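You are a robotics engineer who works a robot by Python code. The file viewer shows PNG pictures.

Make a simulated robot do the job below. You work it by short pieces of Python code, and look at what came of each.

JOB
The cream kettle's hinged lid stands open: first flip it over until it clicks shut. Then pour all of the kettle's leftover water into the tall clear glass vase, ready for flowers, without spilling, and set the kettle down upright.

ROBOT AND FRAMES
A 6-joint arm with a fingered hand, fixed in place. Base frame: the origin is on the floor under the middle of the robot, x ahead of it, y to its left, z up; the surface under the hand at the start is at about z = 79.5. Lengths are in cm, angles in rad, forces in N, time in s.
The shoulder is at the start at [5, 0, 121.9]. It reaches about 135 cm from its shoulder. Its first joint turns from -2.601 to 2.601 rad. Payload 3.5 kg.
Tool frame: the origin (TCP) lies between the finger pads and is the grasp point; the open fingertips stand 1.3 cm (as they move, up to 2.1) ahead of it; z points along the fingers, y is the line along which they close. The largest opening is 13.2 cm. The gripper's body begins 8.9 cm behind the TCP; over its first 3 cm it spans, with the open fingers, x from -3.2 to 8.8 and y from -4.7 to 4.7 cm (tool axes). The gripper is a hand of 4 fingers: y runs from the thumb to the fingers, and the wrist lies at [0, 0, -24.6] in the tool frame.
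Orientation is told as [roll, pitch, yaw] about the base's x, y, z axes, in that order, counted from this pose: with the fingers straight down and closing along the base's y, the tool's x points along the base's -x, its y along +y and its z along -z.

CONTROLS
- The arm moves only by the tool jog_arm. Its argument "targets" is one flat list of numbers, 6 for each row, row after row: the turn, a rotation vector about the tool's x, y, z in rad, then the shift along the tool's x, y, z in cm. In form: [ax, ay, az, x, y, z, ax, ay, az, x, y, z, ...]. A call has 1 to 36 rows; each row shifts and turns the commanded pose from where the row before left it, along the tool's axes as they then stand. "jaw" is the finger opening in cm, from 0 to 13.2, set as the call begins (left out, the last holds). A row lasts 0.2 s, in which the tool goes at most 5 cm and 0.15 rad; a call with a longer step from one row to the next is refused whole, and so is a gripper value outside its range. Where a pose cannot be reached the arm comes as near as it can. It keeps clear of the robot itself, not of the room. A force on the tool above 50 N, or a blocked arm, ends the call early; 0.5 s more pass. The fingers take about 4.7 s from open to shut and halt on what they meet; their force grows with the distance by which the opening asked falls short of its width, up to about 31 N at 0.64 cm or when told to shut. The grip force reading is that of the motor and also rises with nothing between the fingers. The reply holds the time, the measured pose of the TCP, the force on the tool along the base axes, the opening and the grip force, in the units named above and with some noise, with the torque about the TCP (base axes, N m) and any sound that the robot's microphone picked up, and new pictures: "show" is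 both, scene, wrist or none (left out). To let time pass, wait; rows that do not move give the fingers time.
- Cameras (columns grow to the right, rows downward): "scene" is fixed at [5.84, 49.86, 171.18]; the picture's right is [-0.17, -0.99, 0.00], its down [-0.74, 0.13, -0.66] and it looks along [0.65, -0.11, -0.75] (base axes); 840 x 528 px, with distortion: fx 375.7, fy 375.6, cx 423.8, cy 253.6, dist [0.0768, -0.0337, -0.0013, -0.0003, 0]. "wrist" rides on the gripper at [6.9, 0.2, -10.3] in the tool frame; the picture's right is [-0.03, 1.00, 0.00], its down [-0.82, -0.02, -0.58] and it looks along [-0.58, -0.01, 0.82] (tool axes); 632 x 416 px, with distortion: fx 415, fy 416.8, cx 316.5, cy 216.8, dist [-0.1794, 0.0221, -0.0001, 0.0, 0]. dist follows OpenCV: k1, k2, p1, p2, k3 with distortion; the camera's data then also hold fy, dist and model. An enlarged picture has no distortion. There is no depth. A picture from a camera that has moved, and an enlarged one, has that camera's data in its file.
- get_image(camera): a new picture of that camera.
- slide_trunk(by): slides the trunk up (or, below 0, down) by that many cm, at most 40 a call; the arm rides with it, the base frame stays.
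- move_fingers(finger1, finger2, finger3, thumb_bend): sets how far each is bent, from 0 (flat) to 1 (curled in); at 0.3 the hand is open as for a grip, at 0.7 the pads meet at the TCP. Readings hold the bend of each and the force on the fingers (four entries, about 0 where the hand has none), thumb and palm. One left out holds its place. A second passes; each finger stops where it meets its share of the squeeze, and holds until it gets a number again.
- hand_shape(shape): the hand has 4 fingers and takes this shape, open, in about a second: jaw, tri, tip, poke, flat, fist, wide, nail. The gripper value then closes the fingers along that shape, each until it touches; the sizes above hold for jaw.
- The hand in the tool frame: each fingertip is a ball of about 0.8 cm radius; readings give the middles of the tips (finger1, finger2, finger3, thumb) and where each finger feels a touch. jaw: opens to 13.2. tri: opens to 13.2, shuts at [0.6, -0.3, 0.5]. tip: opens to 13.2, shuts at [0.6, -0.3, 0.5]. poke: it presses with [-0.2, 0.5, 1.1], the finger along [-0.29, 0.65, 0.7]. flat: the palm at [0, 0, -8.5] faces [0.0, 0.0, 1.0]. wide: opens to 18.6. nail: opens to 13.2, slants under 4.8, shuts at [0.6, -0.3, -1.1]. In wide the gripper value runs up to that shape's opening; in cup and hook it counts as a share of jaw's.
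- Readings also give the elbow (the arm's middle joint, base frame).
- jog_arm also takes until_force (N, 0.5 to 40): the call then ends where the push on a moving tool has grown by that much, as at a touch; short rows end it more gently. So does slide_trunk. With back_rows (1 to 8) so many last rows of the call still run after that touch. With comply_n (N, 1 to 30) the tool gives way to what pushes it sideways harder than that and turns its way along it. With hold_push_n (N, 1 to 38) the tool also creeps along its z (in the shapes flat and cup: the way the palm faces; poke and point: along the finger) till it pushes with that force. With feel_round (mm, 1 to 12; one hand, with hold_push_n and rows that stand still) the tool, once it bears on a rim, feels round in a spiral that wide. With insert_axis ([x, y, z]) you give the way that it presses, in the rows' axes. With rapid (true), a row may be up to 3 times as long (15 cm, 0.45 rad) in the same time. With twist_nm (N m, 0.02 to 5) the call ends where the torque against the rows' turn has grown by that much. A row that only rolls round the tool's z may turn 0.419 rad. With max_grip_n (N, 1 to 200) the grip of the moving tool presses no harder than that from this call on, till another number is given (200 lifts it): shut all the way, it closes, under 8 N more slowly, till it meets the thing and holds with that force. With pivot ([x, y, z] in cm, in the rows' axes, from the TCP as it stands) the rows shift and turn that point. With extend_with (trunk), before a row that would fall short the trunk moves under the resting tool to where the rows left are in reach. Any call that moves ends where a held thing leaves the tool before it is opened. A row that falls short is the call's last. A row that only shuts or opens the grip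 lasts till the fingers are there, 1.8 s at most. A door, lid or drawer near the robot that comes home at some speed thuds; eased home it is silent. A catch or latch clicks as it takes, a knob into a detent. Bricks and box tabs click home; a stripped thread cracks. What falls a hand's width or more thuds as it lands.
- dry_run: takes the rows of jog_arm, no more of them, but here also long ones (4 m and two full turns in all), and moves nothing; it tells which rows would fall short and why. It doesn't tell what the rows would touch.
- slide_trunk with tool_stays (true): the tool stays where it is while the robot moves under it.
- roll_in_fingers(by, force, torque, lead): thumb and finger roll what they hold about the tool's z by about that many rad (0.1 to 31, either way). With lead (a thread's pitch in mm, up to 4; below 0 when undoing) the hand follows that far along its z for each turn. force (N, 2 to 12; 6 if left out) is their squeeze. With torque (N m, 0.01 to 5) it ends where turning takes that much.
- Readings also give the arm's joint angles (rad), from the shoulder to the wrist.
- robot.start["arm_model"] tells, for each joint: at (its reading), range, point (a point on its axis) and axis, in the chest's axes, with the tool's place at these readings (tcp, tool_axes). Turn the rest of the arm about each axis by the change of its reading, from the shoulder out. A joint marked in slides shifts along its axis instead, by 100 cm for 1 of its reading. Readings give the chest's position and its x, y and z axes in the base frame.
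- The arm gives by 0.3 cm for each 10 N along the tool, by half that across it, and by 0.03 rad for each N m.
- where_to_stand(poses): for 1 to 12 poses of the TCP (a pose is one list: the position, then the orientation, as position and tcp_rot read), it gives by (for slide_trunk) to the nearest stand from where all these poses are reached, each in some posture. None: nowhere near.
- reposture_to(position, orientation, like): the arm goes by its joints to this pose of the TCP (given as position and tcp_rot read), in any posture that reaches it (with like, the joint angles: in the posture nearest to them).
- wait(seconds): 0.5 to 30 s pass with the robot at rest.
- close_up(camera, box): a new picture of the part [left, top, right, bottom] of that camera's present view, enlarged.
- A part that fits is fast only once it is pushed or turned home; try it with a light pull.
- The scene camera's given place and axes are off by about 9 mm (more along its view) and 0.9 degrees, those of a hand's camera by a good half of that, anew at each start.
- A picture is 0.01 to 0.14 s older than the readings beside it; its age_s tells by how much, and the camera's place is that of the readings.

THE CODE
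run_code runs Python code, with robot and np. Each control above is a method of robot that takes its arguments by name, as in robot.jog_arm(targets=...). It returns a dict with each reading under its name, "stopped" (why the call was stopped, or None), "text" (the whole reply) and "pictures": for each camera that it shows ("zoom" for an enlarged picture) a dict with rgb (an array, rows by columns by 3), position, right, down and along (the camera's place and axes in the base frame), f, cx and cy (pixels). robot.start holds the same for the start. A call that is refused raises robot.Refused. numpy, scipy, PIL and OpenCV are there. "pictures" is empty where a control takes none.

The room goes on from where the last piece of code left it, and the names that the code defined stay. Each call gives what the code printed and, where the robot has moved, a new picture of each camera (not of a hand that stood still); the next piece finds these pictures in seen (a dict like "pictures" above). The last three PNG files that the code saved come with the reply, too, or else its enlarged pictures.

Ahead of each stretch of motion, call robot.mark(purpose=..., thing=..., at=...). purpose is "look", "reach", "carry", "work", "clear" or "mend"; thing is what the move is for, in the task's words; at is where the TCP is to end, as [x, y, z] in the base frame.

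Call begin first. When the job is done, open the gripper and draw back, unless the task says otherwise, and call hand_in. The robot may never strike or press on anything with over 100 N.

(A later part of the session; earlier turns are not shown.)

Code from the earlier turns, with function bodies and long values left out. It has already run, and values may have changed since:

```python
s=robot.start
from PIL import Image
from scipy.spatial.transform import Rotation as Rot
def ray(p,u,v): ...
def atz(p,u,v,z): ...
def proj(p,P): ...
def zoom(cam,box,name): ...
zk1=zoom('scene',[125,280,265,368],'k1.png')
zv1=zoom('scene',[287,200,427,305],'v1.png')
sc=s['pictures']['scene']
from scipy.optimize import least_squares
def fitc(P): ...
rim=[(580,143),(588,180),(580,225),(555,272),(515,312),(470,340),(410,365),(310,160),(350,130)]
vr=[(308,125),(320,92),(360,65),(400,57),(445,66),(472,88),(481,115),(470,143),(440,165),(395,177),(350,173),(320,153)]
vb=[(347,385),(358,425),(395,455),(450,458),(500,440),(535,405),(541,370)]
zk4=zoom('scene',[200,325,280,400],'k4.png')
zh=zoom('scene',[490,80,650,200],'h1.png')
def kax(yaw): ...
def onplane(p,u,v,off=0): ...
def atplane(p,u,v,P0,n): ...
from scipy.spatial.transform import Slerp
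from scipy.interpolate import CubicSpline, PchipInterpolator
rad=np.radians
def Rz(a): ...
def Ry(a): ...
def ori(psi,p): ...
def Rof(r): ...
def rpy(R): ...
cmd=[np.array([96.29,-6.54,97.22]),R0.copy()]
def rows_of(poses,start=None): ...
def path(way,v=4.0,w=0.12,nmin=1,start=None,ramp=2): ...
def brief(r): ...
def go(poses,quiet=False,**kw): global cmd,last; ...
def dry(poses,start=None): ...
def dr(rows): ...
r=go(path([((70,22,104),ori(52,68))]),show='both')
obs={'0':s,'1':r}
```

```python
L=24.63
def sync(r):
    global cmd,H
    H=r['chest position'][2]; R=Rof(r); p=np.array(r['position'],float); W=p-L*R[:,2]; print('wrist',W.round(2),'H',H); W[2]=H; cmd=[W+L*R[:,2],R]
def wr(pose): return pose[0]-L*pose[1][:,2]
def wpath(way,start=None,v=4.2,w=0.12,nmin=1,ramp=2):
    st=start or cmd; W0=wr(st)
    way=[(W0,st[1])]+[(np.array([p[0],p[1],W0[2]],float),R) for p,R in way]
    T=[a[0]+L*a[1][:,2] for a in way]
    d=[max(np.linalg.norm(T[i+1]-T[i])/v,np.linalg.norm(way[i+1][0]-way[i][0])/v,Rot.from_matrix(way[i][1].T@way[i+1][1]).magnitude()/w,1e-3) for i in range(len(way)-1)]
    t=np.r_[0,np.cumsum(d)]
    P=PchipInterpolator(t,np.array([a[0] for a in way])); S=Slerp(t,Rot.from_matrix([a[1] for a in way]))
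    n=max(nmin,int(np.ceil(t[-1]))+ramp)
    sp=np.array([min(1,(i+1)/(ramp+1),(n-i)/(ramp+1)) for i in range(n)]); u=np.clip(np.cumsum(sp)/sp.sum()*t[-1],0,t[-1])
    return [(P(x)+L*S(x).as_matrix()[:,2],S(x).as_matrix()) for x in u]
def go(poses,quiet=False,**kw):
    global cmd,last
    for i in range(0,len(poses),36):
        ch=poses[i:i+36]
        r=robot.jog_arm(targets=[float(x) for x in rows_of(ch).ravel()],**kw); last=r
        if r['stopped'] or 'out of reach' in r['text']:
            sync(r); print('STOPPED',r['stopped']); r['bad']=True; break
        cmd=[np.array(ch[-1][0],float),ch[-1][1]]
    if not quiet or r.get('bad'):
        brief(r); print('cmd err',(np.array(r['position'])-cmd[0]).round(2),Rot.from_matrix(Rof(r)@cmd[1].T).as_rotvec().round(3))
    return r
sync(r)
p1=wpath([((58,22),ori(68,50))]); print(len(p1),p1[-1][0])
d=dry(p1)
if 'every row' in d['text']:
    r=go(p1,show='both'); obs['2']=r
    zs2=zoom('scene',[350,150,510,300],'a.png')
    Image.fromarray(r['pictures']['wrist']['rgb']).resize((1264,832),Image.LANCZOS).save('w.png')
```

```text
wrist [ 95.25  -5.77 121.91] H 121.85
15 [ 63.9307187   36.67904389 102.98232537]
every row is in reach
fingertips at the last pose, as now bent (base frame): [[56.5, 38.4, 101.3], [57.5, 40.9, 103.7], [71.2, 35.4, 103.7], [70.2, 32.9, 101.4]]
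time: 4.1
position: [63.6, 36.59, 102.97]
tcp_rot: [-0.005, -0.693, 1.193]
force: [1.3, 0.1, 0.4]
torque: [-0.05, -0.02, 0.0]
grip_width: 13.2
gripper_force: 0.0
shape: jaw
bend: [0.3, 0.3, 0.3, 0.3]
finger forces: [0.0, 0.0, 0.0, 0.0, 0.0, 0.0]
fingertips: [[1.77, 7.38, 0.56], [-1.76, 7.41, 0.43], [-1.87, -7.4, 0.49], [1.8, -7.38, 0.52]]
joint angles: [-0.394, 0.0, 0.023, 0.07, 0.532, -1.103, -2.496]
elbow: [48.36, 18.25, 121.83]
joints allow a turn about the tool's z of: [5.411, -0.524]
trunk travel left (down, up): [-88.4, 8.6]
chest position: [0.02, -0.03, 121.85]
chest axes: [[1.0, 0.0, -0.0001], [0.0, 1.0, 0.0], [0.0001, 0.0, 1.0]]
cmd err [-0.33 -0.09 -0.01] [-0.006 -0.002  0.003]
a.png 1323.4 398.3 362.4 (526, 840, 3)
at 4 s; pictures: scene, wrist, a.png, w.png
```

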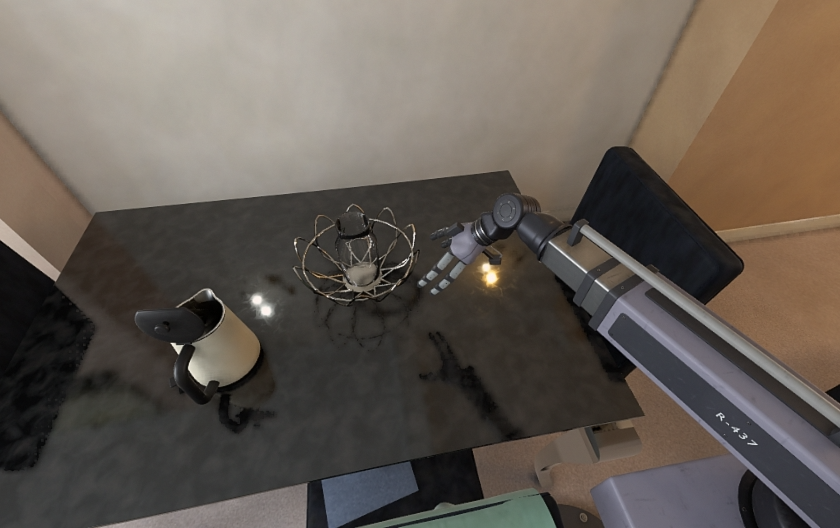

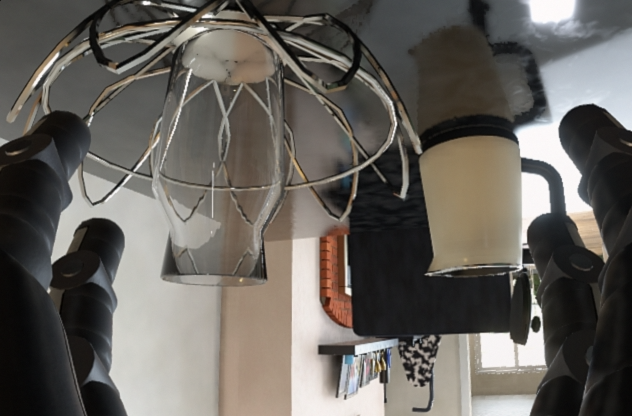

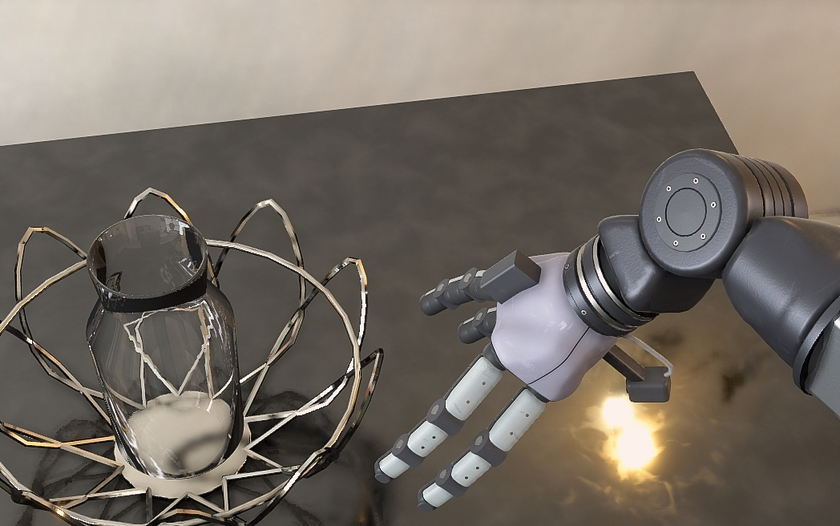

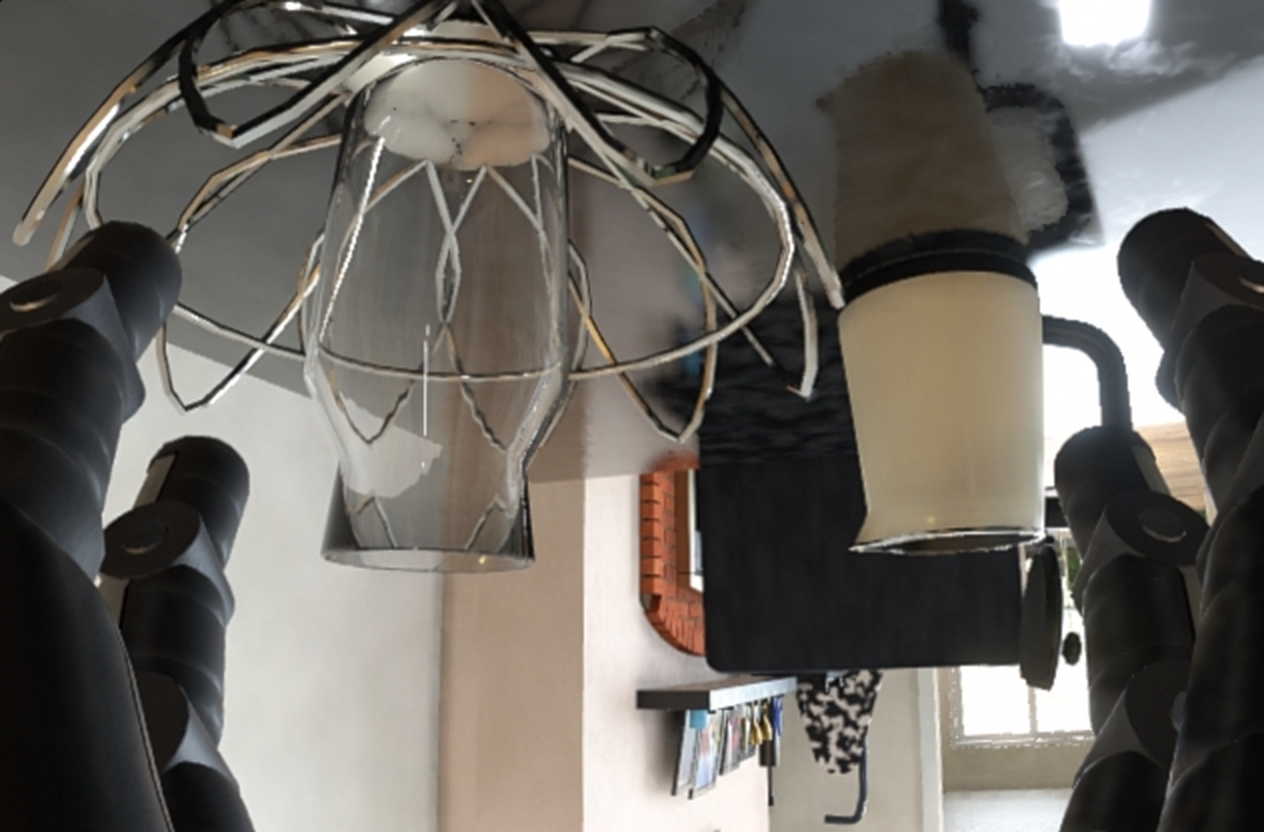

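```python
wv2=zoom('wrist',[110,160,330,305],'a.png')
wk2=zoom('wrist',[400,105,600,355],'b.png')
zs2b=zoom('scene',[405,185,545,305],'c.png')
print(wv2['position'],wv2['along'],obs['2']['pictures']['wrist']['position'],obs['2']['pictures']['wrist']['along'])
g=robot.get_image(camera='wrist'); print(g['text'])
```

```text
a.png 1127.5 594.8 162.0 (415, 632, 3)
b.png 610.5 28.9 184.3 (415, 632, 3)
c.png 1650.2 197.1 300.2 (526, 840, 3)
[ 59.13  25.6  106.34] [ 0.3761  0.8902 -0.2569] [ 59.13  25.6  106.34] [ 0.3761  0.8902 -0.2569]
taken
at 4 s; pictures: a.png, b.png, c.png
```

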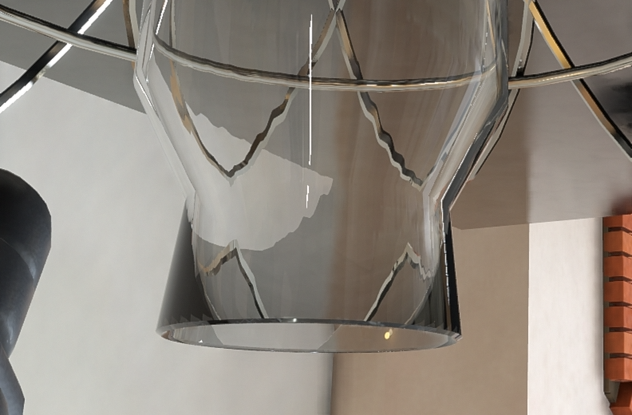

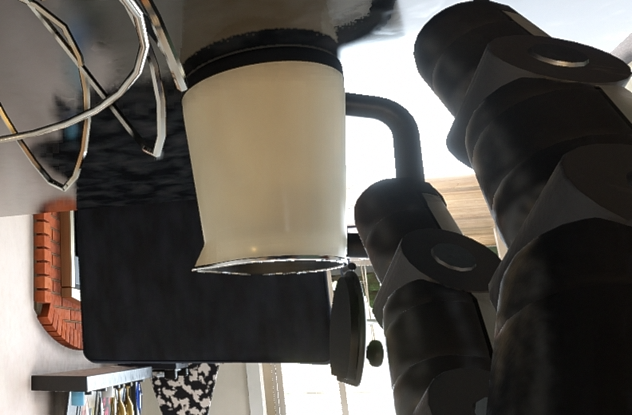

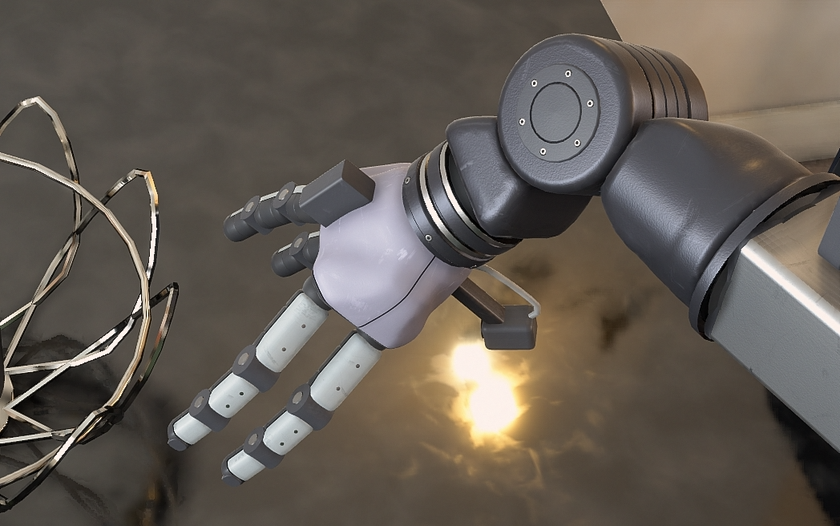

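```python
p1=wpath([((48,51),ori(83,48))]); print(len(p1),p1[-1][0])
d=dry(p1)
if 'every row' in d['text']:
    r=go(p1+[p1[-1]],show='both'); obs['3']=r
    zs3=zoom('scene',[255,235,405,380],'a.png')
    wk3=zoom('wrist',[90,170,350,380],'b.png')
    w3=robot.get_image(camera='wrist')['pictures']['wrist']
    Image.fromarray(w3['rgb']).resize((1264,832),Image.LANCZOS).save('w.png')
```

```text
11 [ 50.00849048  67.35784229 103.54634295]
every row is in reach
fingertips at the last pose, as now bent (base frame): [[42.3, 67.1, 101.8], [42.6, 69.8, 104.2], [57.3, 68.0, 104.3], [57.0, 65.4, 101.9]]
time: 6.9
position: [49.73, 67.2, 103.49]
tcp_rot: [-0.007, -0.729, 1.457]
force: [0.0, -0.8, 0.0]
torque: [0.02, 0.0, 0.01]
grip_width: 13.2
gripper_force: 0.1
shape: jaw
bend: [0.3, 0.3, 0.3, 0.3]
finger forces: [0.1, 0.1, 0.0, 0.0, 0.0, 0.1]
fingertips: [[1.77, 7.38, 0.56], [-1.76, 7.41, 0.43], [-1.87, -7.4, 0.49], [1.8, -7.38, 0.52]]
joint angles: [-0.873, 0.0, 0.072, 0.113, 0.454, -0.977, -2.292]
elbow: [41.49, 43.42, 121.79]
joints allow a turn about the tool's z of: [0.0, 0.0]
trunk travel left (down, up): [-88.4, 8.6]
chest position: [0.0, -0.03, 121.81]
chest axes: [[1.0, 0.0, 0.0], [0.0, 1.0, 0.0], [0.0, 0.0, 1.0]]
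cmd err [-0.28 -0.16 -0.06] [-0.005 -0.005  0.004]
a.png 1370.8 757.5 67.7 (526, 840, 3)
b.png 753.7 510.9 90.0 (415, 632, 3)
at 7 s; pictures: scene, wrist, a.png, b.png, w.png
```

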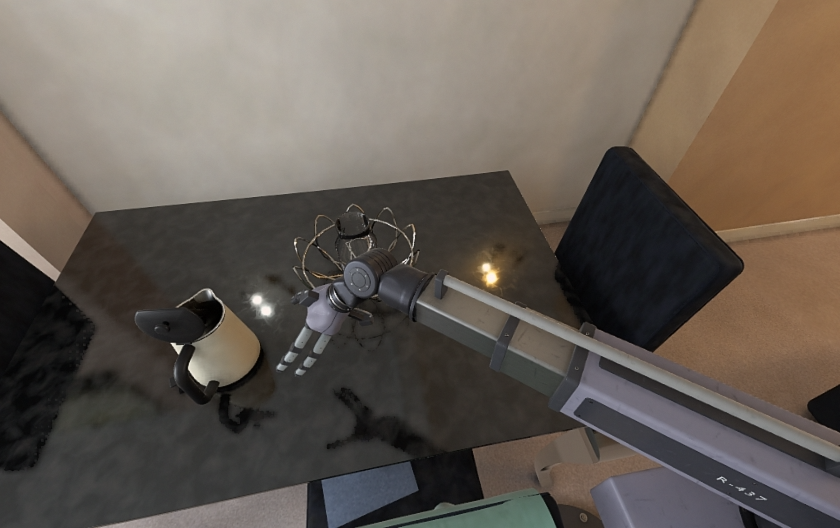

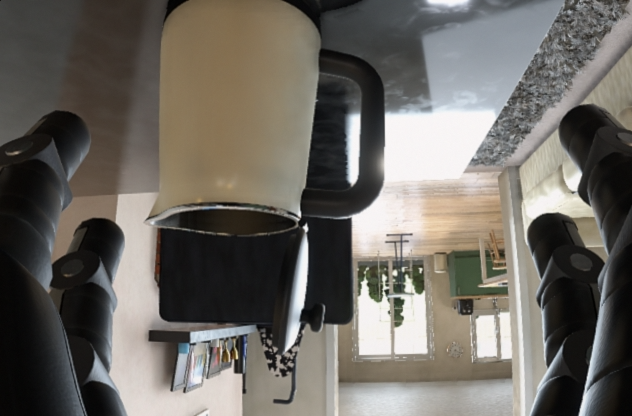

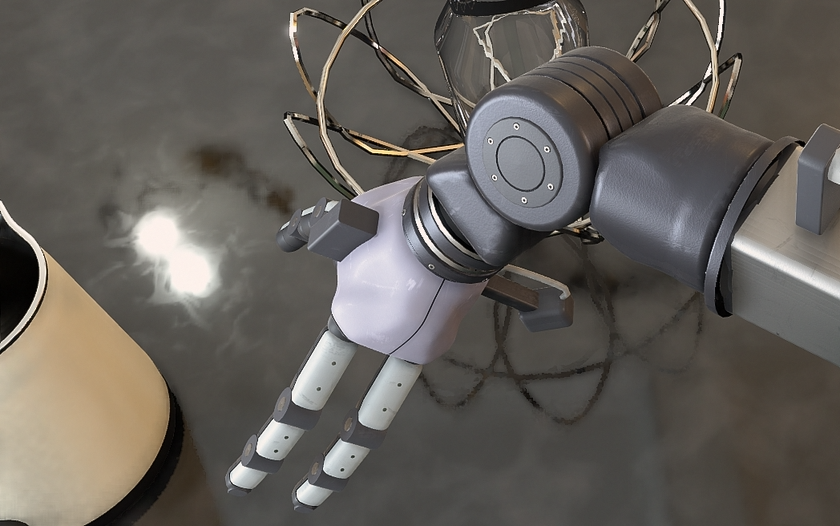

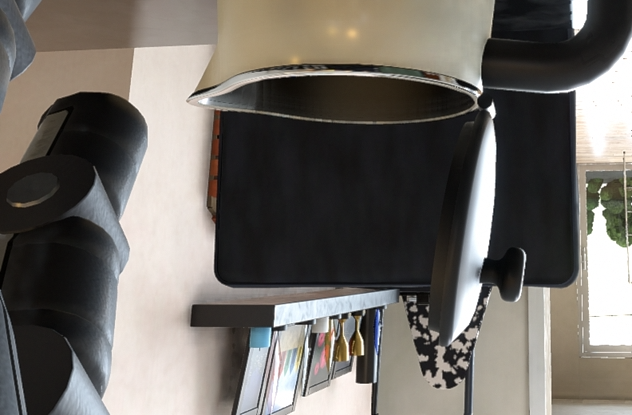

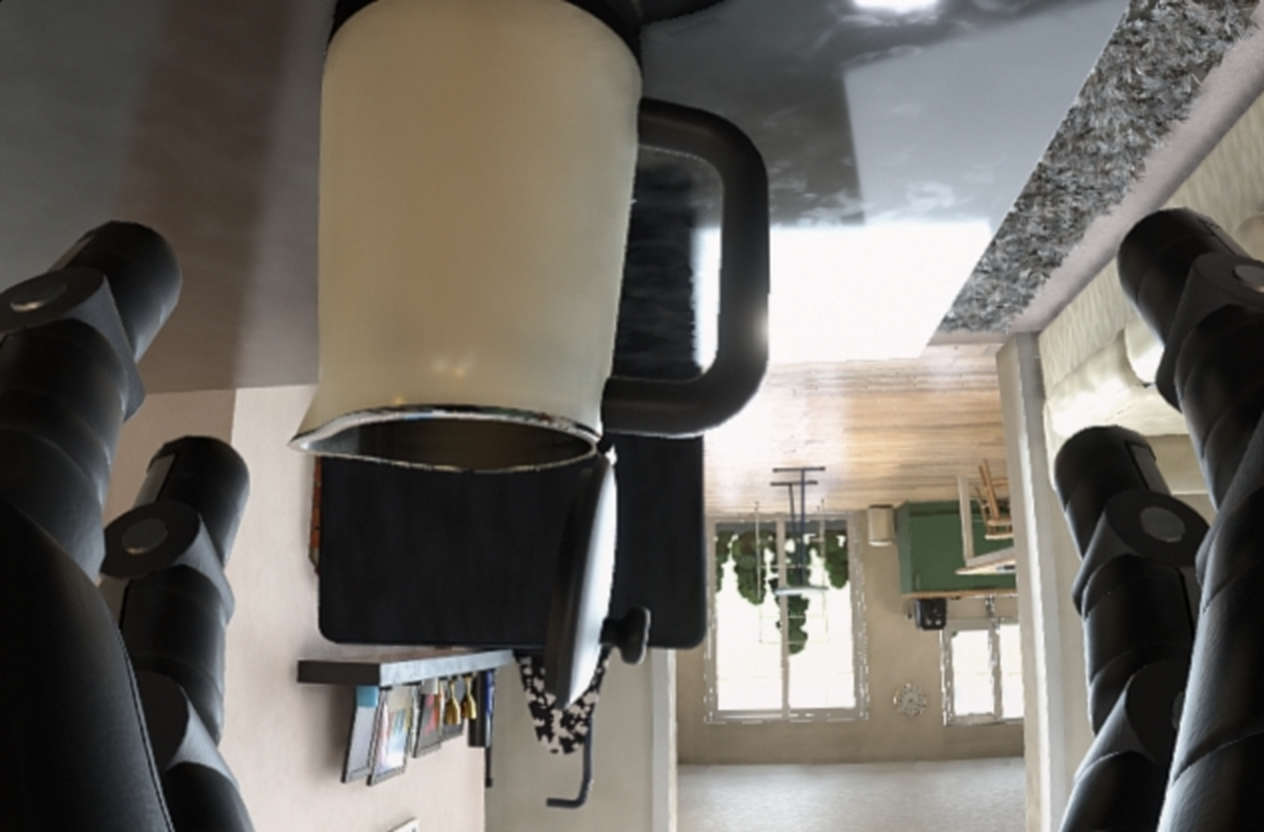

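```python
def corr(p,c):
    M=np.stack([p['right'],p['down'],p['along']],1); U,_,Vt=np.linalg.svd(M); M=U@Vt
    M2=M@Rot.from_rotvec(c[3:]).as_matrix(); q={k:v for k,v in p.items() if k!='rgb'}
    q.update(position=np.array(p['position'])+M@c[:3],right=M2[:,0],down=M2[:,1],along=M2[:,2]); return q
def tw(r,t): return np.array(r['position'])+Rof(r)@np.array(t,float)
def ax6(r):
    j=r['joint angles']; return Rz(-j[0])@Rot.from_euler('x',j[4]).as_matrix()@np.array([0,1.,0])
def circ_res(p,pts,c,rr):
    out=[]
    for u,v in pts:
        P=atz(p,u,v,c[2]); a0=np.arctan2(P[1]-c[1],P[0]-c[0]); a=a0+np.linspace(-1.2,1.2,241)
        Q=proj(p,np.c_[c[0]+rr*np.cos(a),c[1]+rr*np.sin(a),np.full(len(a),c[2])]); i=np.argmin(np.linalg.norm(Q-[u,v],axis=1)); i=min(max(i,1),len(a)-2)
        t=Q[i+1]-Q[i-1]; t/=np.linalg.norm(t); e=np.array([u,v])-Q[i]; out.append((e[0]*t[1]-e[1]*t[0])/p['f'])
    return np.array(out)
A_,B_,C_,D_=[1.8,7.4,.5],[-1.8,7.4,.5],[-1.8,-7.4,.5],[1.8,-7.4,.5]
tipobs=[(zh,obs['0'],[(A_,(235,463)),(B_,(217,432)),(D_,(433,440)),(C_,(411,409))],(371,102)),
 (zs2b,obs['2'],[(A_,(234,472)),(B_,(180,437)),(C_,(237,228)),(D_,(284,264))],(556,112)),
 (zs3,obs['3'],[(A_,(304,499)),(B_,(238,483)),(C_,(289,239))],(520,163))]
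w0=s['pictures']['wrist']; w2=obs['2']['pictures']['wrist']
names='kx ky yaw kz kr sx kb vx vy vz vr vbr tz dd cx cy nX nZ hX hZ lz lr'.split()
x0=np.r_[np.zeros(12),[59.3,91.5,-.1,98.6,6.05,8.2,8.1,80,56.2,102.3,4.55,5.95,79.5,4.5,125,-6.5,-7.6,27.2,-6.3,19.4,81,8]]
extra=[]
def res(x):
    cs,cw=x[:6],x[6:12]; g=dict(zip(names,x[12:])); R=[]
    R+=[cs[:3]/[.6,.6,1.0],cs[3:]/.011,cw[:3]/[.35,.35,.5],cw[3:]/.006,[(g['tz']-79.5)/.25]]
    def pt(p,c,P,uv,sg): R.append((proj(corr(p,c),P)[0]-uv)/p['f']/sg)
    for p,r,tips,disc in tipobs:
        for t,uv in tips: pt(p,cs,tw(r,t),uv,.0025)
        if disc: pt(p,cs,tw(r,[0,0,-L])+g['dd']*ax6(r),disc,.0015)
    KX,KY=kax(g['yaw']); K=np.array([g['kx'],g['ky'],g['tz']]); Z=np.array([0,0,1.])
    top=np.array([g['kx'],g['ky'],g['kz']])
    R.append(circ_res(corr(zk1,cs),rim,top,g['kr'])/.0015)
    R.append(circ_res(corr(zk4,cs),[(563,160),(560,215),(535,280),(490,340),(430,390),(360,427),(290,445)],K,g['kb'])/.0012)
    lo=np.array([g['kx'],g['ky'],g['lz']])
    R.append(circ_res(corr(zk4,cs),[(552,170),(545,215),(517,275),(470,332),(410,380),(345,415),(290,427)],lo,g['lr'])/.0012)
    R.append(circ_res(corr(wk2,cw),[(200,82),(240,65),(290,60),(330,66)],lo,g['lr'])/.004)
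    R.append(circ_res(corr(w3,cw),[(165,20),(177,6),(300,11),(315,26)],lo,g['lr'])/.005)
    R.append(circ_res(corr(wk3,cw),[(300,70),(360,69),(430,77),(481,98),(440,118),(380,124),(310,120)],top,g['kr'])/.004)
    sp=top+g['sx']*KX
    pt(zk1,cs,sp,(489,50),.002); pt(wk2,cw,sp,(192,269),.004); pt(wk3,cw,sp,(187,100),.003)
    kn=K+g['nX']*KX+g['nZ']*Z
    pt(zk1,cs,kn,(231,288),.0015); pt(wk2,cw,kn,(375,353),.004); pt(wk3,cw,kn,(513,275),.003)
    hg=K+g['hX']*KX+g['hZ']*Z
    pt(zk1,cs,hg,(353,377),.0015); pt(wk3,cw,hg,(485,101),.003)
    V=np.array([g['vx'],g['vy'],g['vz']])
    R.append(circ_res(corr(zv1,cs),vr,V,g['vr'])/.0015)
    R.append(circ_res(corr(zv1,cs),vb,[V[0],V[1],g['tz']+.1],g['vbr'])/.005)
    R.append(circ_res(corr(wv2,cw),[(156,331),(462,336),(300,319),(320,353),(220,320),(400,325),(220,348),(400,351)],V,g['vr'])/.004)
    cn=[g['cx'],g['cy'],g['tz']]
    pt(zs2,cs,cn,(694,71),.0015); pt(w0,cw,cn,(320.5,343),.004)
    for t,uv in [(A_,(588,134)),(B_,(552,238)),(C_,(99,243)),(D_,(60,141))]: pt(w0,cw,tw(s,t),uv,.012)
    for f in extra: f(R,pt,cs,cw,g)
    return np.concatenate([np.ravel(a) for a in R])
sol=least_squares(res,x0,loss='soft_l1',x_scale='jac'); x=sol.x
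sd=np.sqrt(np.diag(np.linalg.inv(sol.jac.T@sol.jac)))
cs,cw=x[:6],x[6:12]; G=dict(zip(names,x[12:]))
print('cs',cs.round(3),'cw',cw.round(3)); print({k:(round(float(v),2),round(float(e),2)) for (k,v),e in zip(G.items(),sd[12:])}); print(np.degrees(G['yaw'])); print(res(x).round(1))
C=np.array([G['kx'],G['ky'],G['tz']]); KX,KY=kax(G['yaw'])
cw3=corr(w3,cw); ck3=corr(wk3,cw)
for n,p in dict(lidtop=(447,343),lidin=(431,330),dome=(486,265),knobtop=(524,276),k1=(515,248),k2=(510,302),mid=(495,170)).items(): print(n,onplane(ck3,*p))
for n,p in dict(hin=(722,260),hout=(768,260),hlowin=(660,148),htopin=(650,378),htop=(650,435),f1=(325,70),f2=(320,200),f3=(319,300),f4=(319,380),b1=(641,80),b2=(632,200),b3=(619,300),b4=(608,370)).items(): print(n,onplane(cw3,p[0]/2,p[1]/2))
```

```text
cs [-0.027 -0.912  1.379  0.002  0.01   0.002] cw [-0.267  0.092  0.964 -0.001  0.001 -0.004]
{'kx': (60.48, 0.16), 'ky': (89.79, 0.2), 'yaw': (-0.12, 0.02), 'kz': (98.97, 0.15), 'kr': (5.95, 0.07), 'sx': (8.02, 0.13), 'kb': (7.72, 0.16), 'vx': (81.0, 0.16), 'vy': (54.75, 0.11), 'vz': (102.52, 0.13), 'vr': (4.51, 0.05), 'vbr': (5.8, 0.25), 'tz': (79.75, 0.29), 'dd': (3.53, 0.16), 'cx': (125.3, 0.43), 'cy': (-7.03, 0.2), 'nX': (-7.33, 0.11), 'nZ': (27.29, 0.28), 'hX': (-6.15, 0.11), 'hZ': (19.36, 0.28), 'lz': (81.16, 0.27), 'lr': (7.78, 0.14)}
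-7.153371381000962
[-0.  -1.5  1.4  0.1  0.9  0.2 -0.8  0.3  1.9 -0.2  0.2 -0.6  1.   0.2
 -0.4  0.3 -0.4 -0.3 -0.2 -0.2  0.  -0.1  0.3  0.  -0.4  0.3 -0.6 -0.4
  0.3 -0.6  0.   0.3  0.5  0.  -0.8  0.5 -1.1 -0.5 -0.  -0.1  0.1 -0.2
  0.2  0.2 -0.4 -0.3  0.2  0.1  0.3 -0.2 -0.8 -0.1  0.3  0.6  0.6  0.1
 -0.6  0.1  0.   0.3  0.5  0.2 -0.8 -0.2  0.3 -0.5  0.   0.2  0.1 -0.1
 -0.  -0.4  0.3  0.   0.1  0.  -0.  -0.5 -0.2 -0.6  0.2  0.2  0.3 -0.3
  0.7 -1.  -0.1  0.6  0.  -0.5 -0.4  0.5 -0.1  0.2  0.2  0.3 -0.2 -0.3
 -0.4  0.2  0.7  0.  -0.5 -0.2  0.  -0.2  0.4 -0.3  0.  -0.   0.3  0.3
 -0.1 -0.2  0.  -0.1 -0.2 -0.3 -0.3  0.1 -0.2 -0.2  0.4  0.5  0.3  0.5
 -0.3  0.1  0.  -0.4  0.1  0.1  0.5  0.5]
lidtop [-4.4 30.2]
lidin [-3.7 29.7]
dome [-6.2 26.9]
knobtop [-7.9 27.4]
k1 [-7.5 26.1]
k2 [-7.2 28.5]
mid [-6.6 22.6]
hin [-11.5  10.8]
hout [-13.6  10.8]
hlowin [-8.8  4.9]
htopin [-8.1 16.4]
htop [-8.1 18.9]
f1 [ 8.4 -0.5]
f2 [7.7 7.1]
f3 [ 7.1 12.3]
f4 [ 6.8 16.2]
b1 [-7.9  1. ]
b2 [-7.4  7.7]
b3 [-6.8 12.7]
b4 [-6.3 16. ]
at 7 s; pictures: none, as the robot has not moved
```

```python
from scipy.optimize import brentq
Z=np.array([0,0,1.]); PSI=90+np.degrees(G['yaw'])
def tip_pose(P,psi=PSI,t=D_):
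    Hh=wr(cmd)[2]; tt=np.array(t)+[0,0,L]
    p=brentq(lambda p:Hh+(ori(psi,p)@tt)[2]-P[2],-20,80); R=ori(psi,p)
    return (P-R@np.array(t),R)
def lidpt(al,a=7.67,n=3.8,y=0.1):
    al=rad(al); return C+KX*(G['hX']+a*np.cos(al)-n*np.sin(al))+Z*(G['hZ']+a*np.sin(al)+n*np.cos(al))+KY*y
pre=tip_pose(lidpt(81)-1.6*KX)
mid=tip_pose(lidpt(81)-3.0*KX-9*KY-1.5*Z)
p1=wpath([(wr(mid),mid[1]),(wr(pre),pre[1])],v=3.5,ramp=3)
for p,R in p1:
    q=p+R@np.array(C_)-C; print(np.round([q@KX,q@KY,q[2]],1),end=' ')
d=dry(p1)
if 'every row' in d['text']:
    robot.mark(purpose='reach',thing="kettle's lid",at=[float(a) for a in pre[0]])
    r=go(p1,show='both'); obs['4']=r
    zs4=zoom('scene',[105,285,275,420],'a.png')
    wk4=zoom('wrist',[0,0,260,260],'b.png')
    q=tw(r,D_)-C; print(q@KX,q@KY,q[2])
```

```text
[ -1.1 -21.4  24.8] [ -2.7 -20.4  25.1] [ -4.8 -18.7  25.6] [ -7.3 -16.4  26.3] [ -9.2 -13.9  27. ] [-10.5 -11.3  27.7] [-11.4  -8.6  28.5] [-11.8  -5.8  29.2] [-11.6  -2.8  29.7] [-11.1  -0.5  30.2] [-10.6   1.1  30.5] [-10.3   2.   30.6] every row is in reach
fingertips at the last pose, as now bent (base frame): [[35.2, 92.9, 107.1], [35.4, 94.7, 110.1], [50.1, 92.9, 110.2], [49.9, 91.1, 107.1]]
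time: 9.9
position: [42.54, 92.42, 109.11]
tcp_rot: [-0.006, -1.022, 1.452]
force: [-0.5, -0.2, 0.3]
torque: [-0.02, 0.0, -0.05]
grip_width: 13.2
gripper_force: 0.0
shape: jaw
bend: [0.3, 0.3, 0.3, 0.3]
finger forces: [0.0, 0.1, 0.0, 0.1, 0.1, 0.0]
fingertips: [[1.77, 7.38, 0.56], [-1.76, 7.41, 0.43], [-1.87, -7.4, 0.49], [1.8, -7.38, 0.52]]
joint angles: [-1.117, 0.0, 0.138, 0.178, 0.483, -0.628, -2.15]
elbow: [35.56, 62.66, 121.63]
joints allow a turn about the tool's z of: [0.0, 0.0]
trunk travel left (down, up): [-88.4, 8.6]
chest position: [-0.13, -0.02, 121.84]
chest axes: [[1.0, 0.0, 0.0], [0.0, 1.0, 0.0], [0.0, 0.0, 1.0]]
cmd err [-0.45 -0.18  0.03] [-0.004 -0.003  0.001]
a.png 1491.1 1318.9 -121.6 (526, 840, 3)
b.png 540.8 534.1 350.6 (415, 632, 3)
-10.718415149261133 -0.1332700303566168 27.582561715692975
at 10 s; pictures: scene, wrist, a.png, b.png
```

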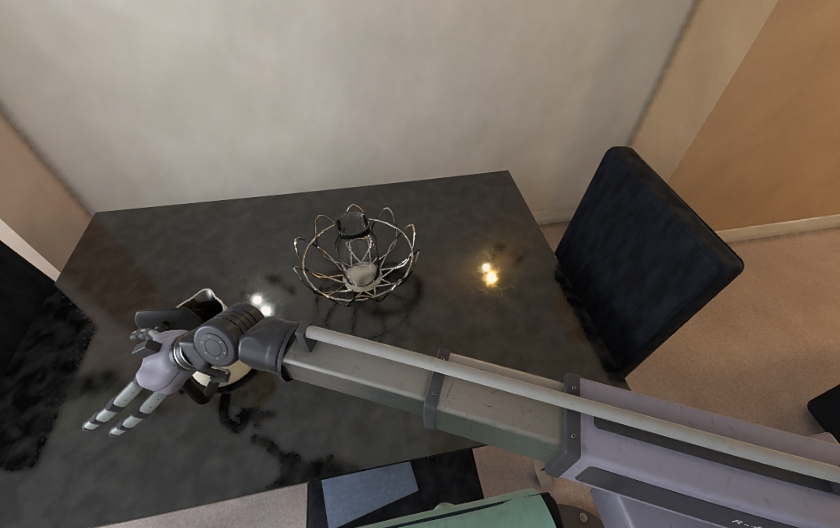

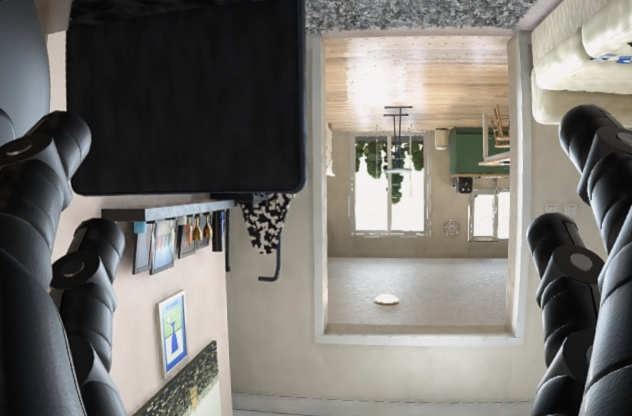

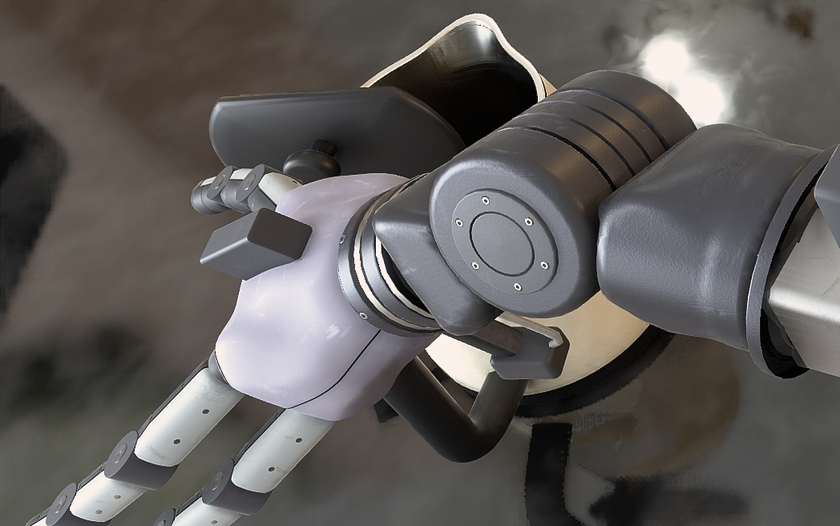

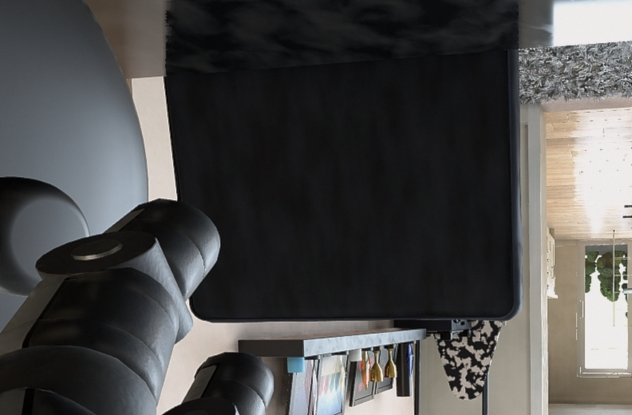

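```python
print(proj(corr(wk4,cw),lidpt(81,n=3.0,y=0)))
sync(r)
poses=[tip_pose(lidpt(81)-k*KX) for k in (1.6,1.1,0.6)]+[tip_pose(lidpt(a)) for a in np.linspace(81,6,23)]
d=dry(poses)
if 'every row' in d['text']:
    robot.mark(purpose='work',thing="kettle's lid",at=[float(a) for a in tip_pose(lidpt(0))[0]])
    r=go(poses,show='both',until_force=6); obs['5']=r
    zs5=zoom('scene',[115,265,285,400],'a.png')
    wk5=zoom('wrist',[0,30,160,220],'b.png')
    q=tw(r,D_)-C; print(q@KX,q@KY,q[2])
```

```text
[[ 41.45100947 252.87277704]]
wrist [ 39.9   71.57 121.96] H 121.84
every row is in reach
fingertips at the last pose, as now bent (base frame): [[47.0, 91.7, 103.6], [47.2, 94.1, 106.3], [61.9, 92.2, 106.3], [61.6, 89.9, 103.6]]
time: 15.8
position: [54.31, 91.71, 105.54]
tcp_rot: [0.002, -0.843, 1.448]
force: [-0.3, 0.5, 0.4]
torque: [0.02, 0.0, 0.0]
grip_width: 13.2
gripper_force: 0.2
shape: jaw
bend: [0.3, 0.3, 0.3, 0.3]
finger forces: [0.0, 0.0, 0.0, 0.0, 0.0, 0.1]
fingertips: [[1.77, 7.38, 0.56], [-1.76, 7.41, 0.43], [-1.87, -7.4, 0.49], [1.8, -7.38, 0.52]]
joint angles: [-1.0, 0.0, 0.176, 0.215, 0.452, -0.834, -2.196]
elbow: [46.86, 64.9, 121.94]
joints allow a turn about the tool's z of: [0.0, 0.0]
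trunk travel left (down, up): [-88.4, 8.6]
chest position: [-0.13, -0.02, 121.85]
chest axes: [[1.0, 0.0, 0.0], [0.0, 1.0, 0.0], [0.0, 0.0, 1.0]]
heard: click
cmd err [-0.01  0.2   0.17] [0.005 0.001 0.004]
a.png 1489.2 1281.0 -44.9 (526, 840, 3)
b.png 749.3 740.1 408.3 (415, 632, 3)
1.042961674597308 0.33556148562787147 24.09948776021072
at 16 s; pictures: scene, wrist, a.png, b.png
```

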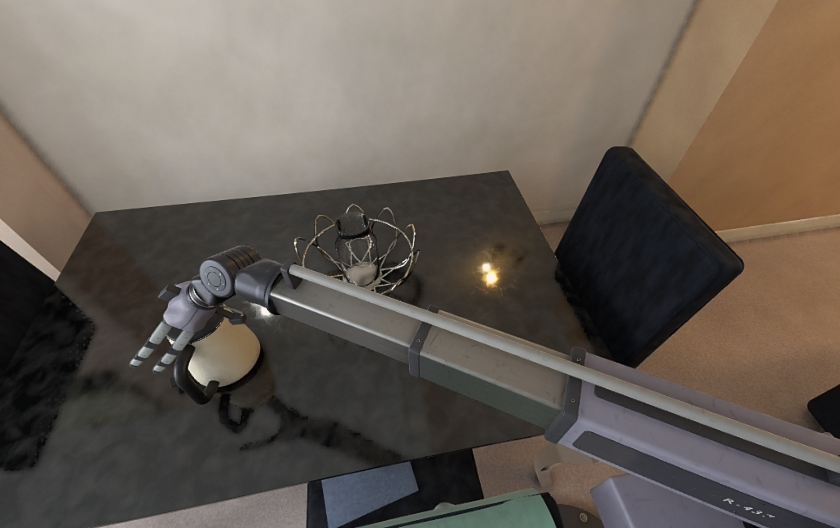

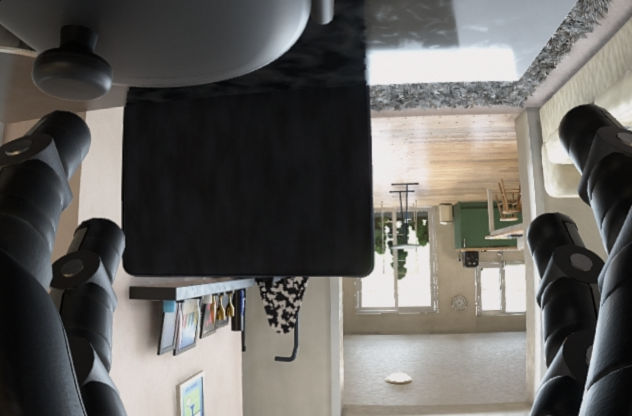

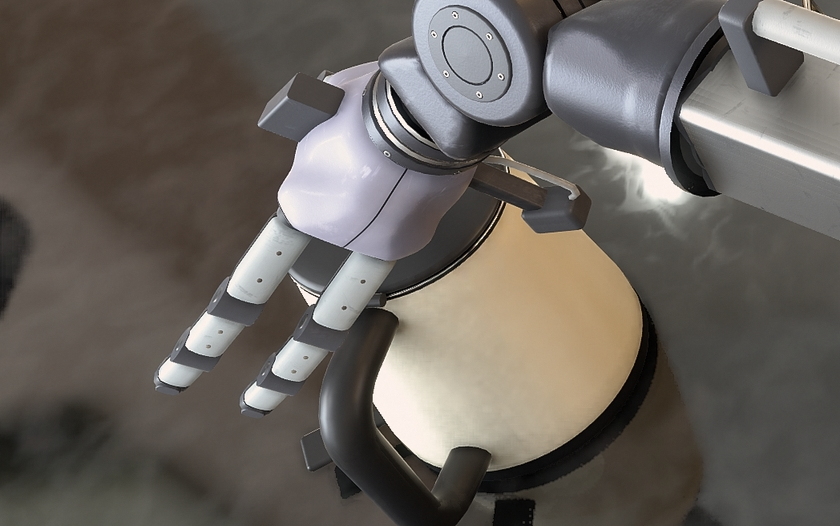

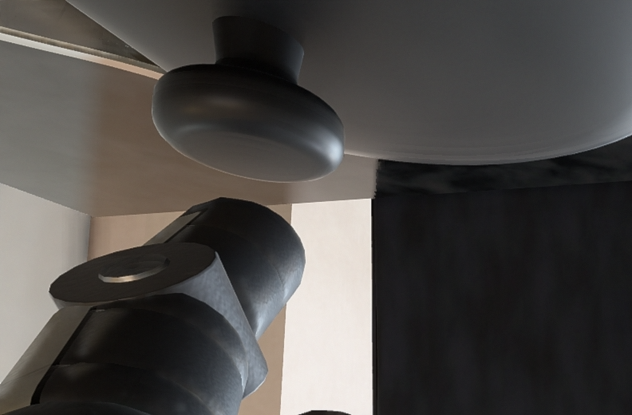

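```python
print('knob seen at (248,125); model',[ (a,proj(corr(wk5,cw),lidpt(a,n=2.4,y=0))[0].round()) for a in (-2,0,3,6)])
def tri(lst):
    A=np.zeros((3,3));b=np.zeros(3);rs=[]
    for p,uv in lst:
        o,d=ray(p,*uv); M=np.eye(3)-np.outer(d,d); A+=M; b+=M@o; rs.append((o,M))
    P=np.linalg.solve(A,b); return P.round(1),[round(float(np.linalg.norm(M@(P-o))),2) for o,M in rs]
W_={k:corr(obs[k]['pictures']['wrist'],cw) for k in '2345'}; S_=corr(sc,cs)
print('far chair',tri([(W_['2'],(353,335)),(W_['3'],(160,322)),(W_['4'],(72,195)),(W_['5'],(123,276))]),tri([(W_['3'],(352,324)),(W_['4'],(305,193)),(W_['5'],(374,277))]))
for z in (90,95,100,103): print(z,'near chair',atz(S_,550,493,z).round(1),atz(S_,566,527,z).round(1),'right chair',atz(S_,622,147,z).round(1),atz(S_,743,265,z).round(1))
V=np.array([G['vx'],G['vy'],G['vz']])
pet=[(103,332),(112,192),(228,76),(398,20),(570,37),(692,121),(728,250)]
for z in (89,90,91,92,93): print(z,fitc([atz(corr(zv1,cs),*p,z) for p in pet]))
for z in (100,105,110): print('carriage',z,atz(S_,612,477,z).round(1),atz(S_,591,490,z-3).round(1),atz(S_,765,448,z).round(1),atz(S_,738,500,z).round(1))
```

```text
knob seen at (248,125); model [(-2, array([212., 101.])), (0, array([217., 118.])), (3, array([224., 144.])), (6, array([233., 169.]))]
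far chair (array([100.3, 151.3, 109.2]), [0.1, 0.33, 0.39, 0.15]) (array([ 53.2, 152.7, 109.5]), [0.33, 0.24, 0.25])
90 near chair [17.2 24.2 90. ] [12.1 23.5 90. ] right chair [118.1 -46.8  90. ] [ 58.9 -48.7  90. ]
95 near chair [16.6 25.7 95. ] [11.8 25.1 95. ] right chair [111.2 -40.9  95. ] [ 55.7 -42.6  95. ]
100 near chair [ 16.   27.3 100. ] [ 11.5  26.7 100. ] right chair [104.4 -34.9 100. ] [ 52.5 -36.5 100. ]
103 near chair [ 15.6  28.3 103. ] [ 11.3  27.7 103. ] right chair [100.3 -31.3 103. ] [ 50.6 -32.9 103. ]
89 [8.606e+01 5.510e+01 1.862e+01 6.000e-02]
90 [8.510e+01 5.504e+01 1.839e+01 6.000e-02]
91 [8.414e+01 5.497e+01 1.816e+01 6.000e-02]
92 [8.317e+01 5.490e+01 1.793e+01 5.000e-02]
93 [8.221e+01 5.483e+01 1.770e+01 5.000e-02]
carriage 100 [ 16.4  16.6 100. ] [15.6 19.5 97. ] [ 16.1 -10.9 100. ] [ 10.3  -1.1 100. ]
carriage 105 [ 15.7  18.9 105. ] [ 15.   21.6 102. ] [ 15.5  -6.6 105. ] [ 10.1   2.5 105. ]
carriage 110 [ 15.1  21.2 110. ] [ 14.5  23.6 107. ] [ 14.9  -2.3 110. ] [  9.9   6.1 110. ]
at 16 s; pictures: none, as the robot has not moved
```

```python
def e1(R,pt,cs,cw,g):
    KX,KY=kax(g['yaw']); K=np.array([g['kx'],g['ky'],g['tz']])
    for p,r,tips,disc in [(zs4,obs['4'],[],(501,243)),(zs5,obs['5'],[(A_,(255,405)),(B_,(168,381))],(466,55))]:
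        for t,uv in tips: pt(p,cs,tw(r,t),uv,.0025)
        pt(p,cs,tw(r,[0,0,-L])+g['dd']*ax6(r),disc,.002)
    pt(wk4,cw,K+(g['nX']-.55)*KX+(g['nZ']+.1)*Z,(42,238),.015)
    pt(obs['5']['pictures']['wrist'],cw,K+g['hX']*KX+g['hZ']*Z+1.5*KY,(322,13),.015)
extra=[e1]
sol=least_squares(res,x,loss='soft_l1',x_scale='jac'); x=sol.x
cs,cw=x[:6],x[6:12]; G=dict(zip(names,x[12:]))
print('cs',cs.round(3),'cw',cw.round(3)); print({k:round(float(v),2) for k,v in G.items()}); print(np.degrees(G['yaw'])); print(res(x)[-12:].round(1))
C=np.array([G['kx'],G['ky'],G['tz']]); KX,KY=kax(G['yaw']); V=np.array([G['vx'],G['vy'],G['vz']]); S_=corr(sc,cs)
def armcam(r,p=None):
    p=dict(p or S_); M=Rz(r['joint angles'][0]); o=np.array([5,0,r['chest position'][2]])
    p.update(position=M@(p['position']-o),right=M@p['right'],down=M@p['down'],along=M@p['along']); return p
print('collar low',tri([(armcam(obs[k]),uv) for k,uv in [('4',(545,472)),('5',(544,436)),('3',(549,404)),('2',(587,324)),('0',(659,289))]]))
print('screw',tri([(armcam(obs[k]),uv) for k,uv in [('4',(572,388)),('5',(577,361)),('3',(589,333))]]))
print('side screw',tri([(armcam(obs[k]),uv) for k,uv in [('4',(574,436)),('5',(572,402)),('3',(577,370))]]))
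zc=zoom('scene',[535,135,760,385],'a.png')
zn=zoom('scene',[470,455,610,528],'b.png')
zn2=zoom('scene',[290,430,580,528],'c.png')
```

```text
cs [ 1.370e-01 -9.870e-01  1.189e+00  1.000e-03  8.000e-03  4.000e-03] cw [-0.282  0.113  1.021 -0.002  0.    -0.005]
{'kx': 60.6, 'ky': 89.99, 'yaw': -0.12, 'kz': 98.98, 'kr': 5.99, 'sx': 8.07, 'kb': 7.74, 'vx': 81.08, 'vy': 54.78, 'vz': 102.56, 'vr': 4.52, 'vbr': 5.8, 'tz': 79.71, 'dd': 3.4, 'cx': 125.37, 'cy': -7.07, 'nX': -7.35, 'nZ': 27.32, 'hX': -6.21, 'hZ': 19.43, 'lz': 81.1, 'lr': 7.8}
-6.874511016909788
[-0.  -0.3 -1.1 -1.2 -0.1 -0.9 -1.1 -0.1  0.1  1.4 -1.3 -0.1]
collar low (array([34. ,  4.2, -4.8]), [0.1, 0.12, 0.28, 0.27, 0.09])
screw (array([33.3, -2.7,  4.9]), [0.13, 0.21, 0.29])
side screw (array([33. ,  2.4,  4.1]), [0.08, 0.11, 0.02])
a.png 800.7 -42.3 249.1 (526, 840, 3)
b.png 2319.0 -277.6 -1132.1 (526, 840, 3)
c.png 1112.0 387.7 -269.3 (526, 840, 3)
at 16 s; pictures: a.png, b.png, c.png
```

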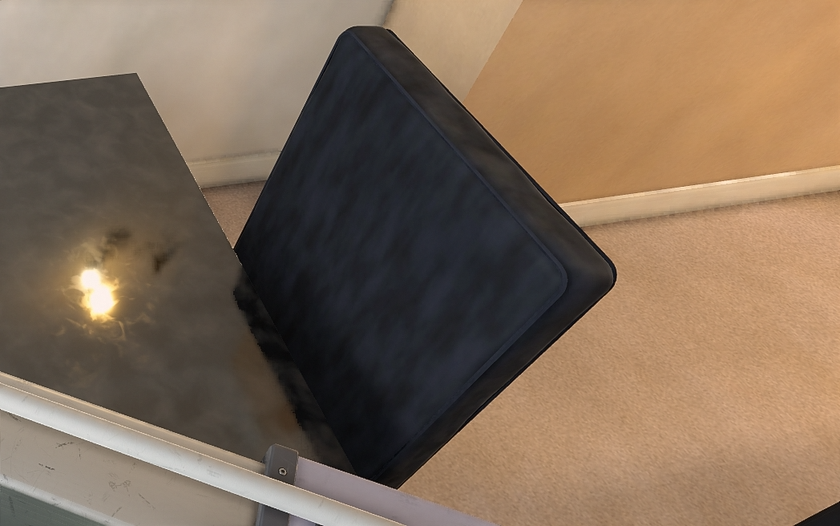

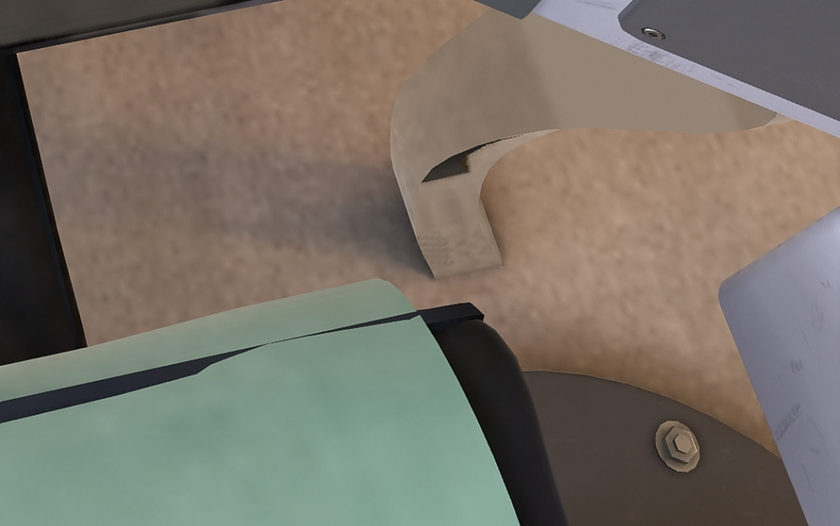

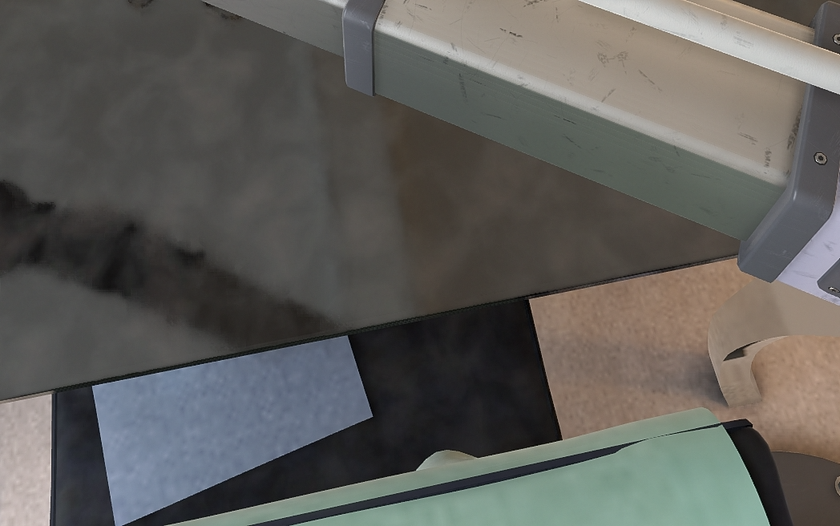

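```python
PSI=90+np.degrees(G['yaw']); Rg=ori(PSI,18); Tg=C+9.8*Z-0.3*Rg[:,2]; Wg=Tg-L*Rg[:,2]; print(Tg,Wg)
Rp=ori(PSI-4,18); Wp=Tg-9.3*KY-L*Rp[:,2]; print(Wp,np.linalg.norm((Wp-V)[:2]))
def trunk(by,**kw):
    global cmd,H,last
    h0=last['chest position'][2]
    r=robot.slide_trunk(by=float(by),**kw); last=r; brief(r)
    H=r['chest position'][2]; cmd=[cmd[0]+Z*(H-wr(cmd)[2]),cmd[1]]
    print('cmd err',(np.array(r['position'])-cmd[0]).round(2),Rot.from_matrix(Rof(r)@cmd[1].T).as_rotvec().round(3)); return r
p1=wpath([(Wp,Rp)],v=3.2,w=.08)
d=dry(p1)
if 'every row' in d['text']:
    robot.mark(purpose='reach',thing="cream kettle",at=[float(a) for a in Tg])
    r=go(p1,quiet=True,show='both'); obs['6']=r
    if not r.get('bad'):
        zs6=zoom('scene',[150,275,290,410],'a.png')
        r=trunk(Wg[2]-H); obs['7']=r
        w7=robot.get_image(camera='wrist')['pictures']['wrist']
        zs7=zoom('scene',[160,255,400,410],'b.png')
```

```text
[60.56660088 89.70872259 89.59944153] [57.76279844 66.45260678 97.2105301 ]
[55.03419854 57.47170147 97.2105301 ] 26.188776212452453
every row is in reach
fingertips at the last pose, as now bent (base frame): [[52.3, 81.9, 112.2], [52.5, 82.9, 115.7], [67.0, 80.2, 115.7], [66.8, 79.1, 112.2]]
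a.png 1489.2 1206.7 -83.5 (526, 840, 3)
time: 21.1
position: [59.54, 80.58, 89.59]
tcp_rot: [0.003, -1.254, 1.378]
force: [0.0, 0.0, 0.0]
torque: [-0.03, -0.02, 0.0]
grip_width: 13.2
gripper_force: 0.0
shape: jaw
bend: [0.3, 0.3, 0.3, 0.3]
finger forces: [0.1, 0.0, 0.0, 0.1, 0.1, 0.0]
fingertips: [[1.77, 7.38, 0.56], [-1.76, 7.41, 0.43], [-1.87, -7.4, 0.49], [1.8, -7.38, 0.52]]
joint angles: [-0.855, 0.0, 0.124, 0.161, 0.993, -0.607, -2.649]
elbow: [48.27, 50.18, 96.96]
trunk travel left (down, up): [-63.8, 33.2]
chest position: [0.05, 0.04, 97.19]
chest axes: [[1.0, 0.0, 0.0], [0.0, 1.0, 0.0], [0.0, 0.0, 1.0]]
cmd err [0.09 0.1  0.01] [-0.002  0.001 -0.   ]
b.png 1288.1 899.7 -4.9 (526, 840, 3)
at 21 s; pictures: scene, wrist, a.png, b.png
```

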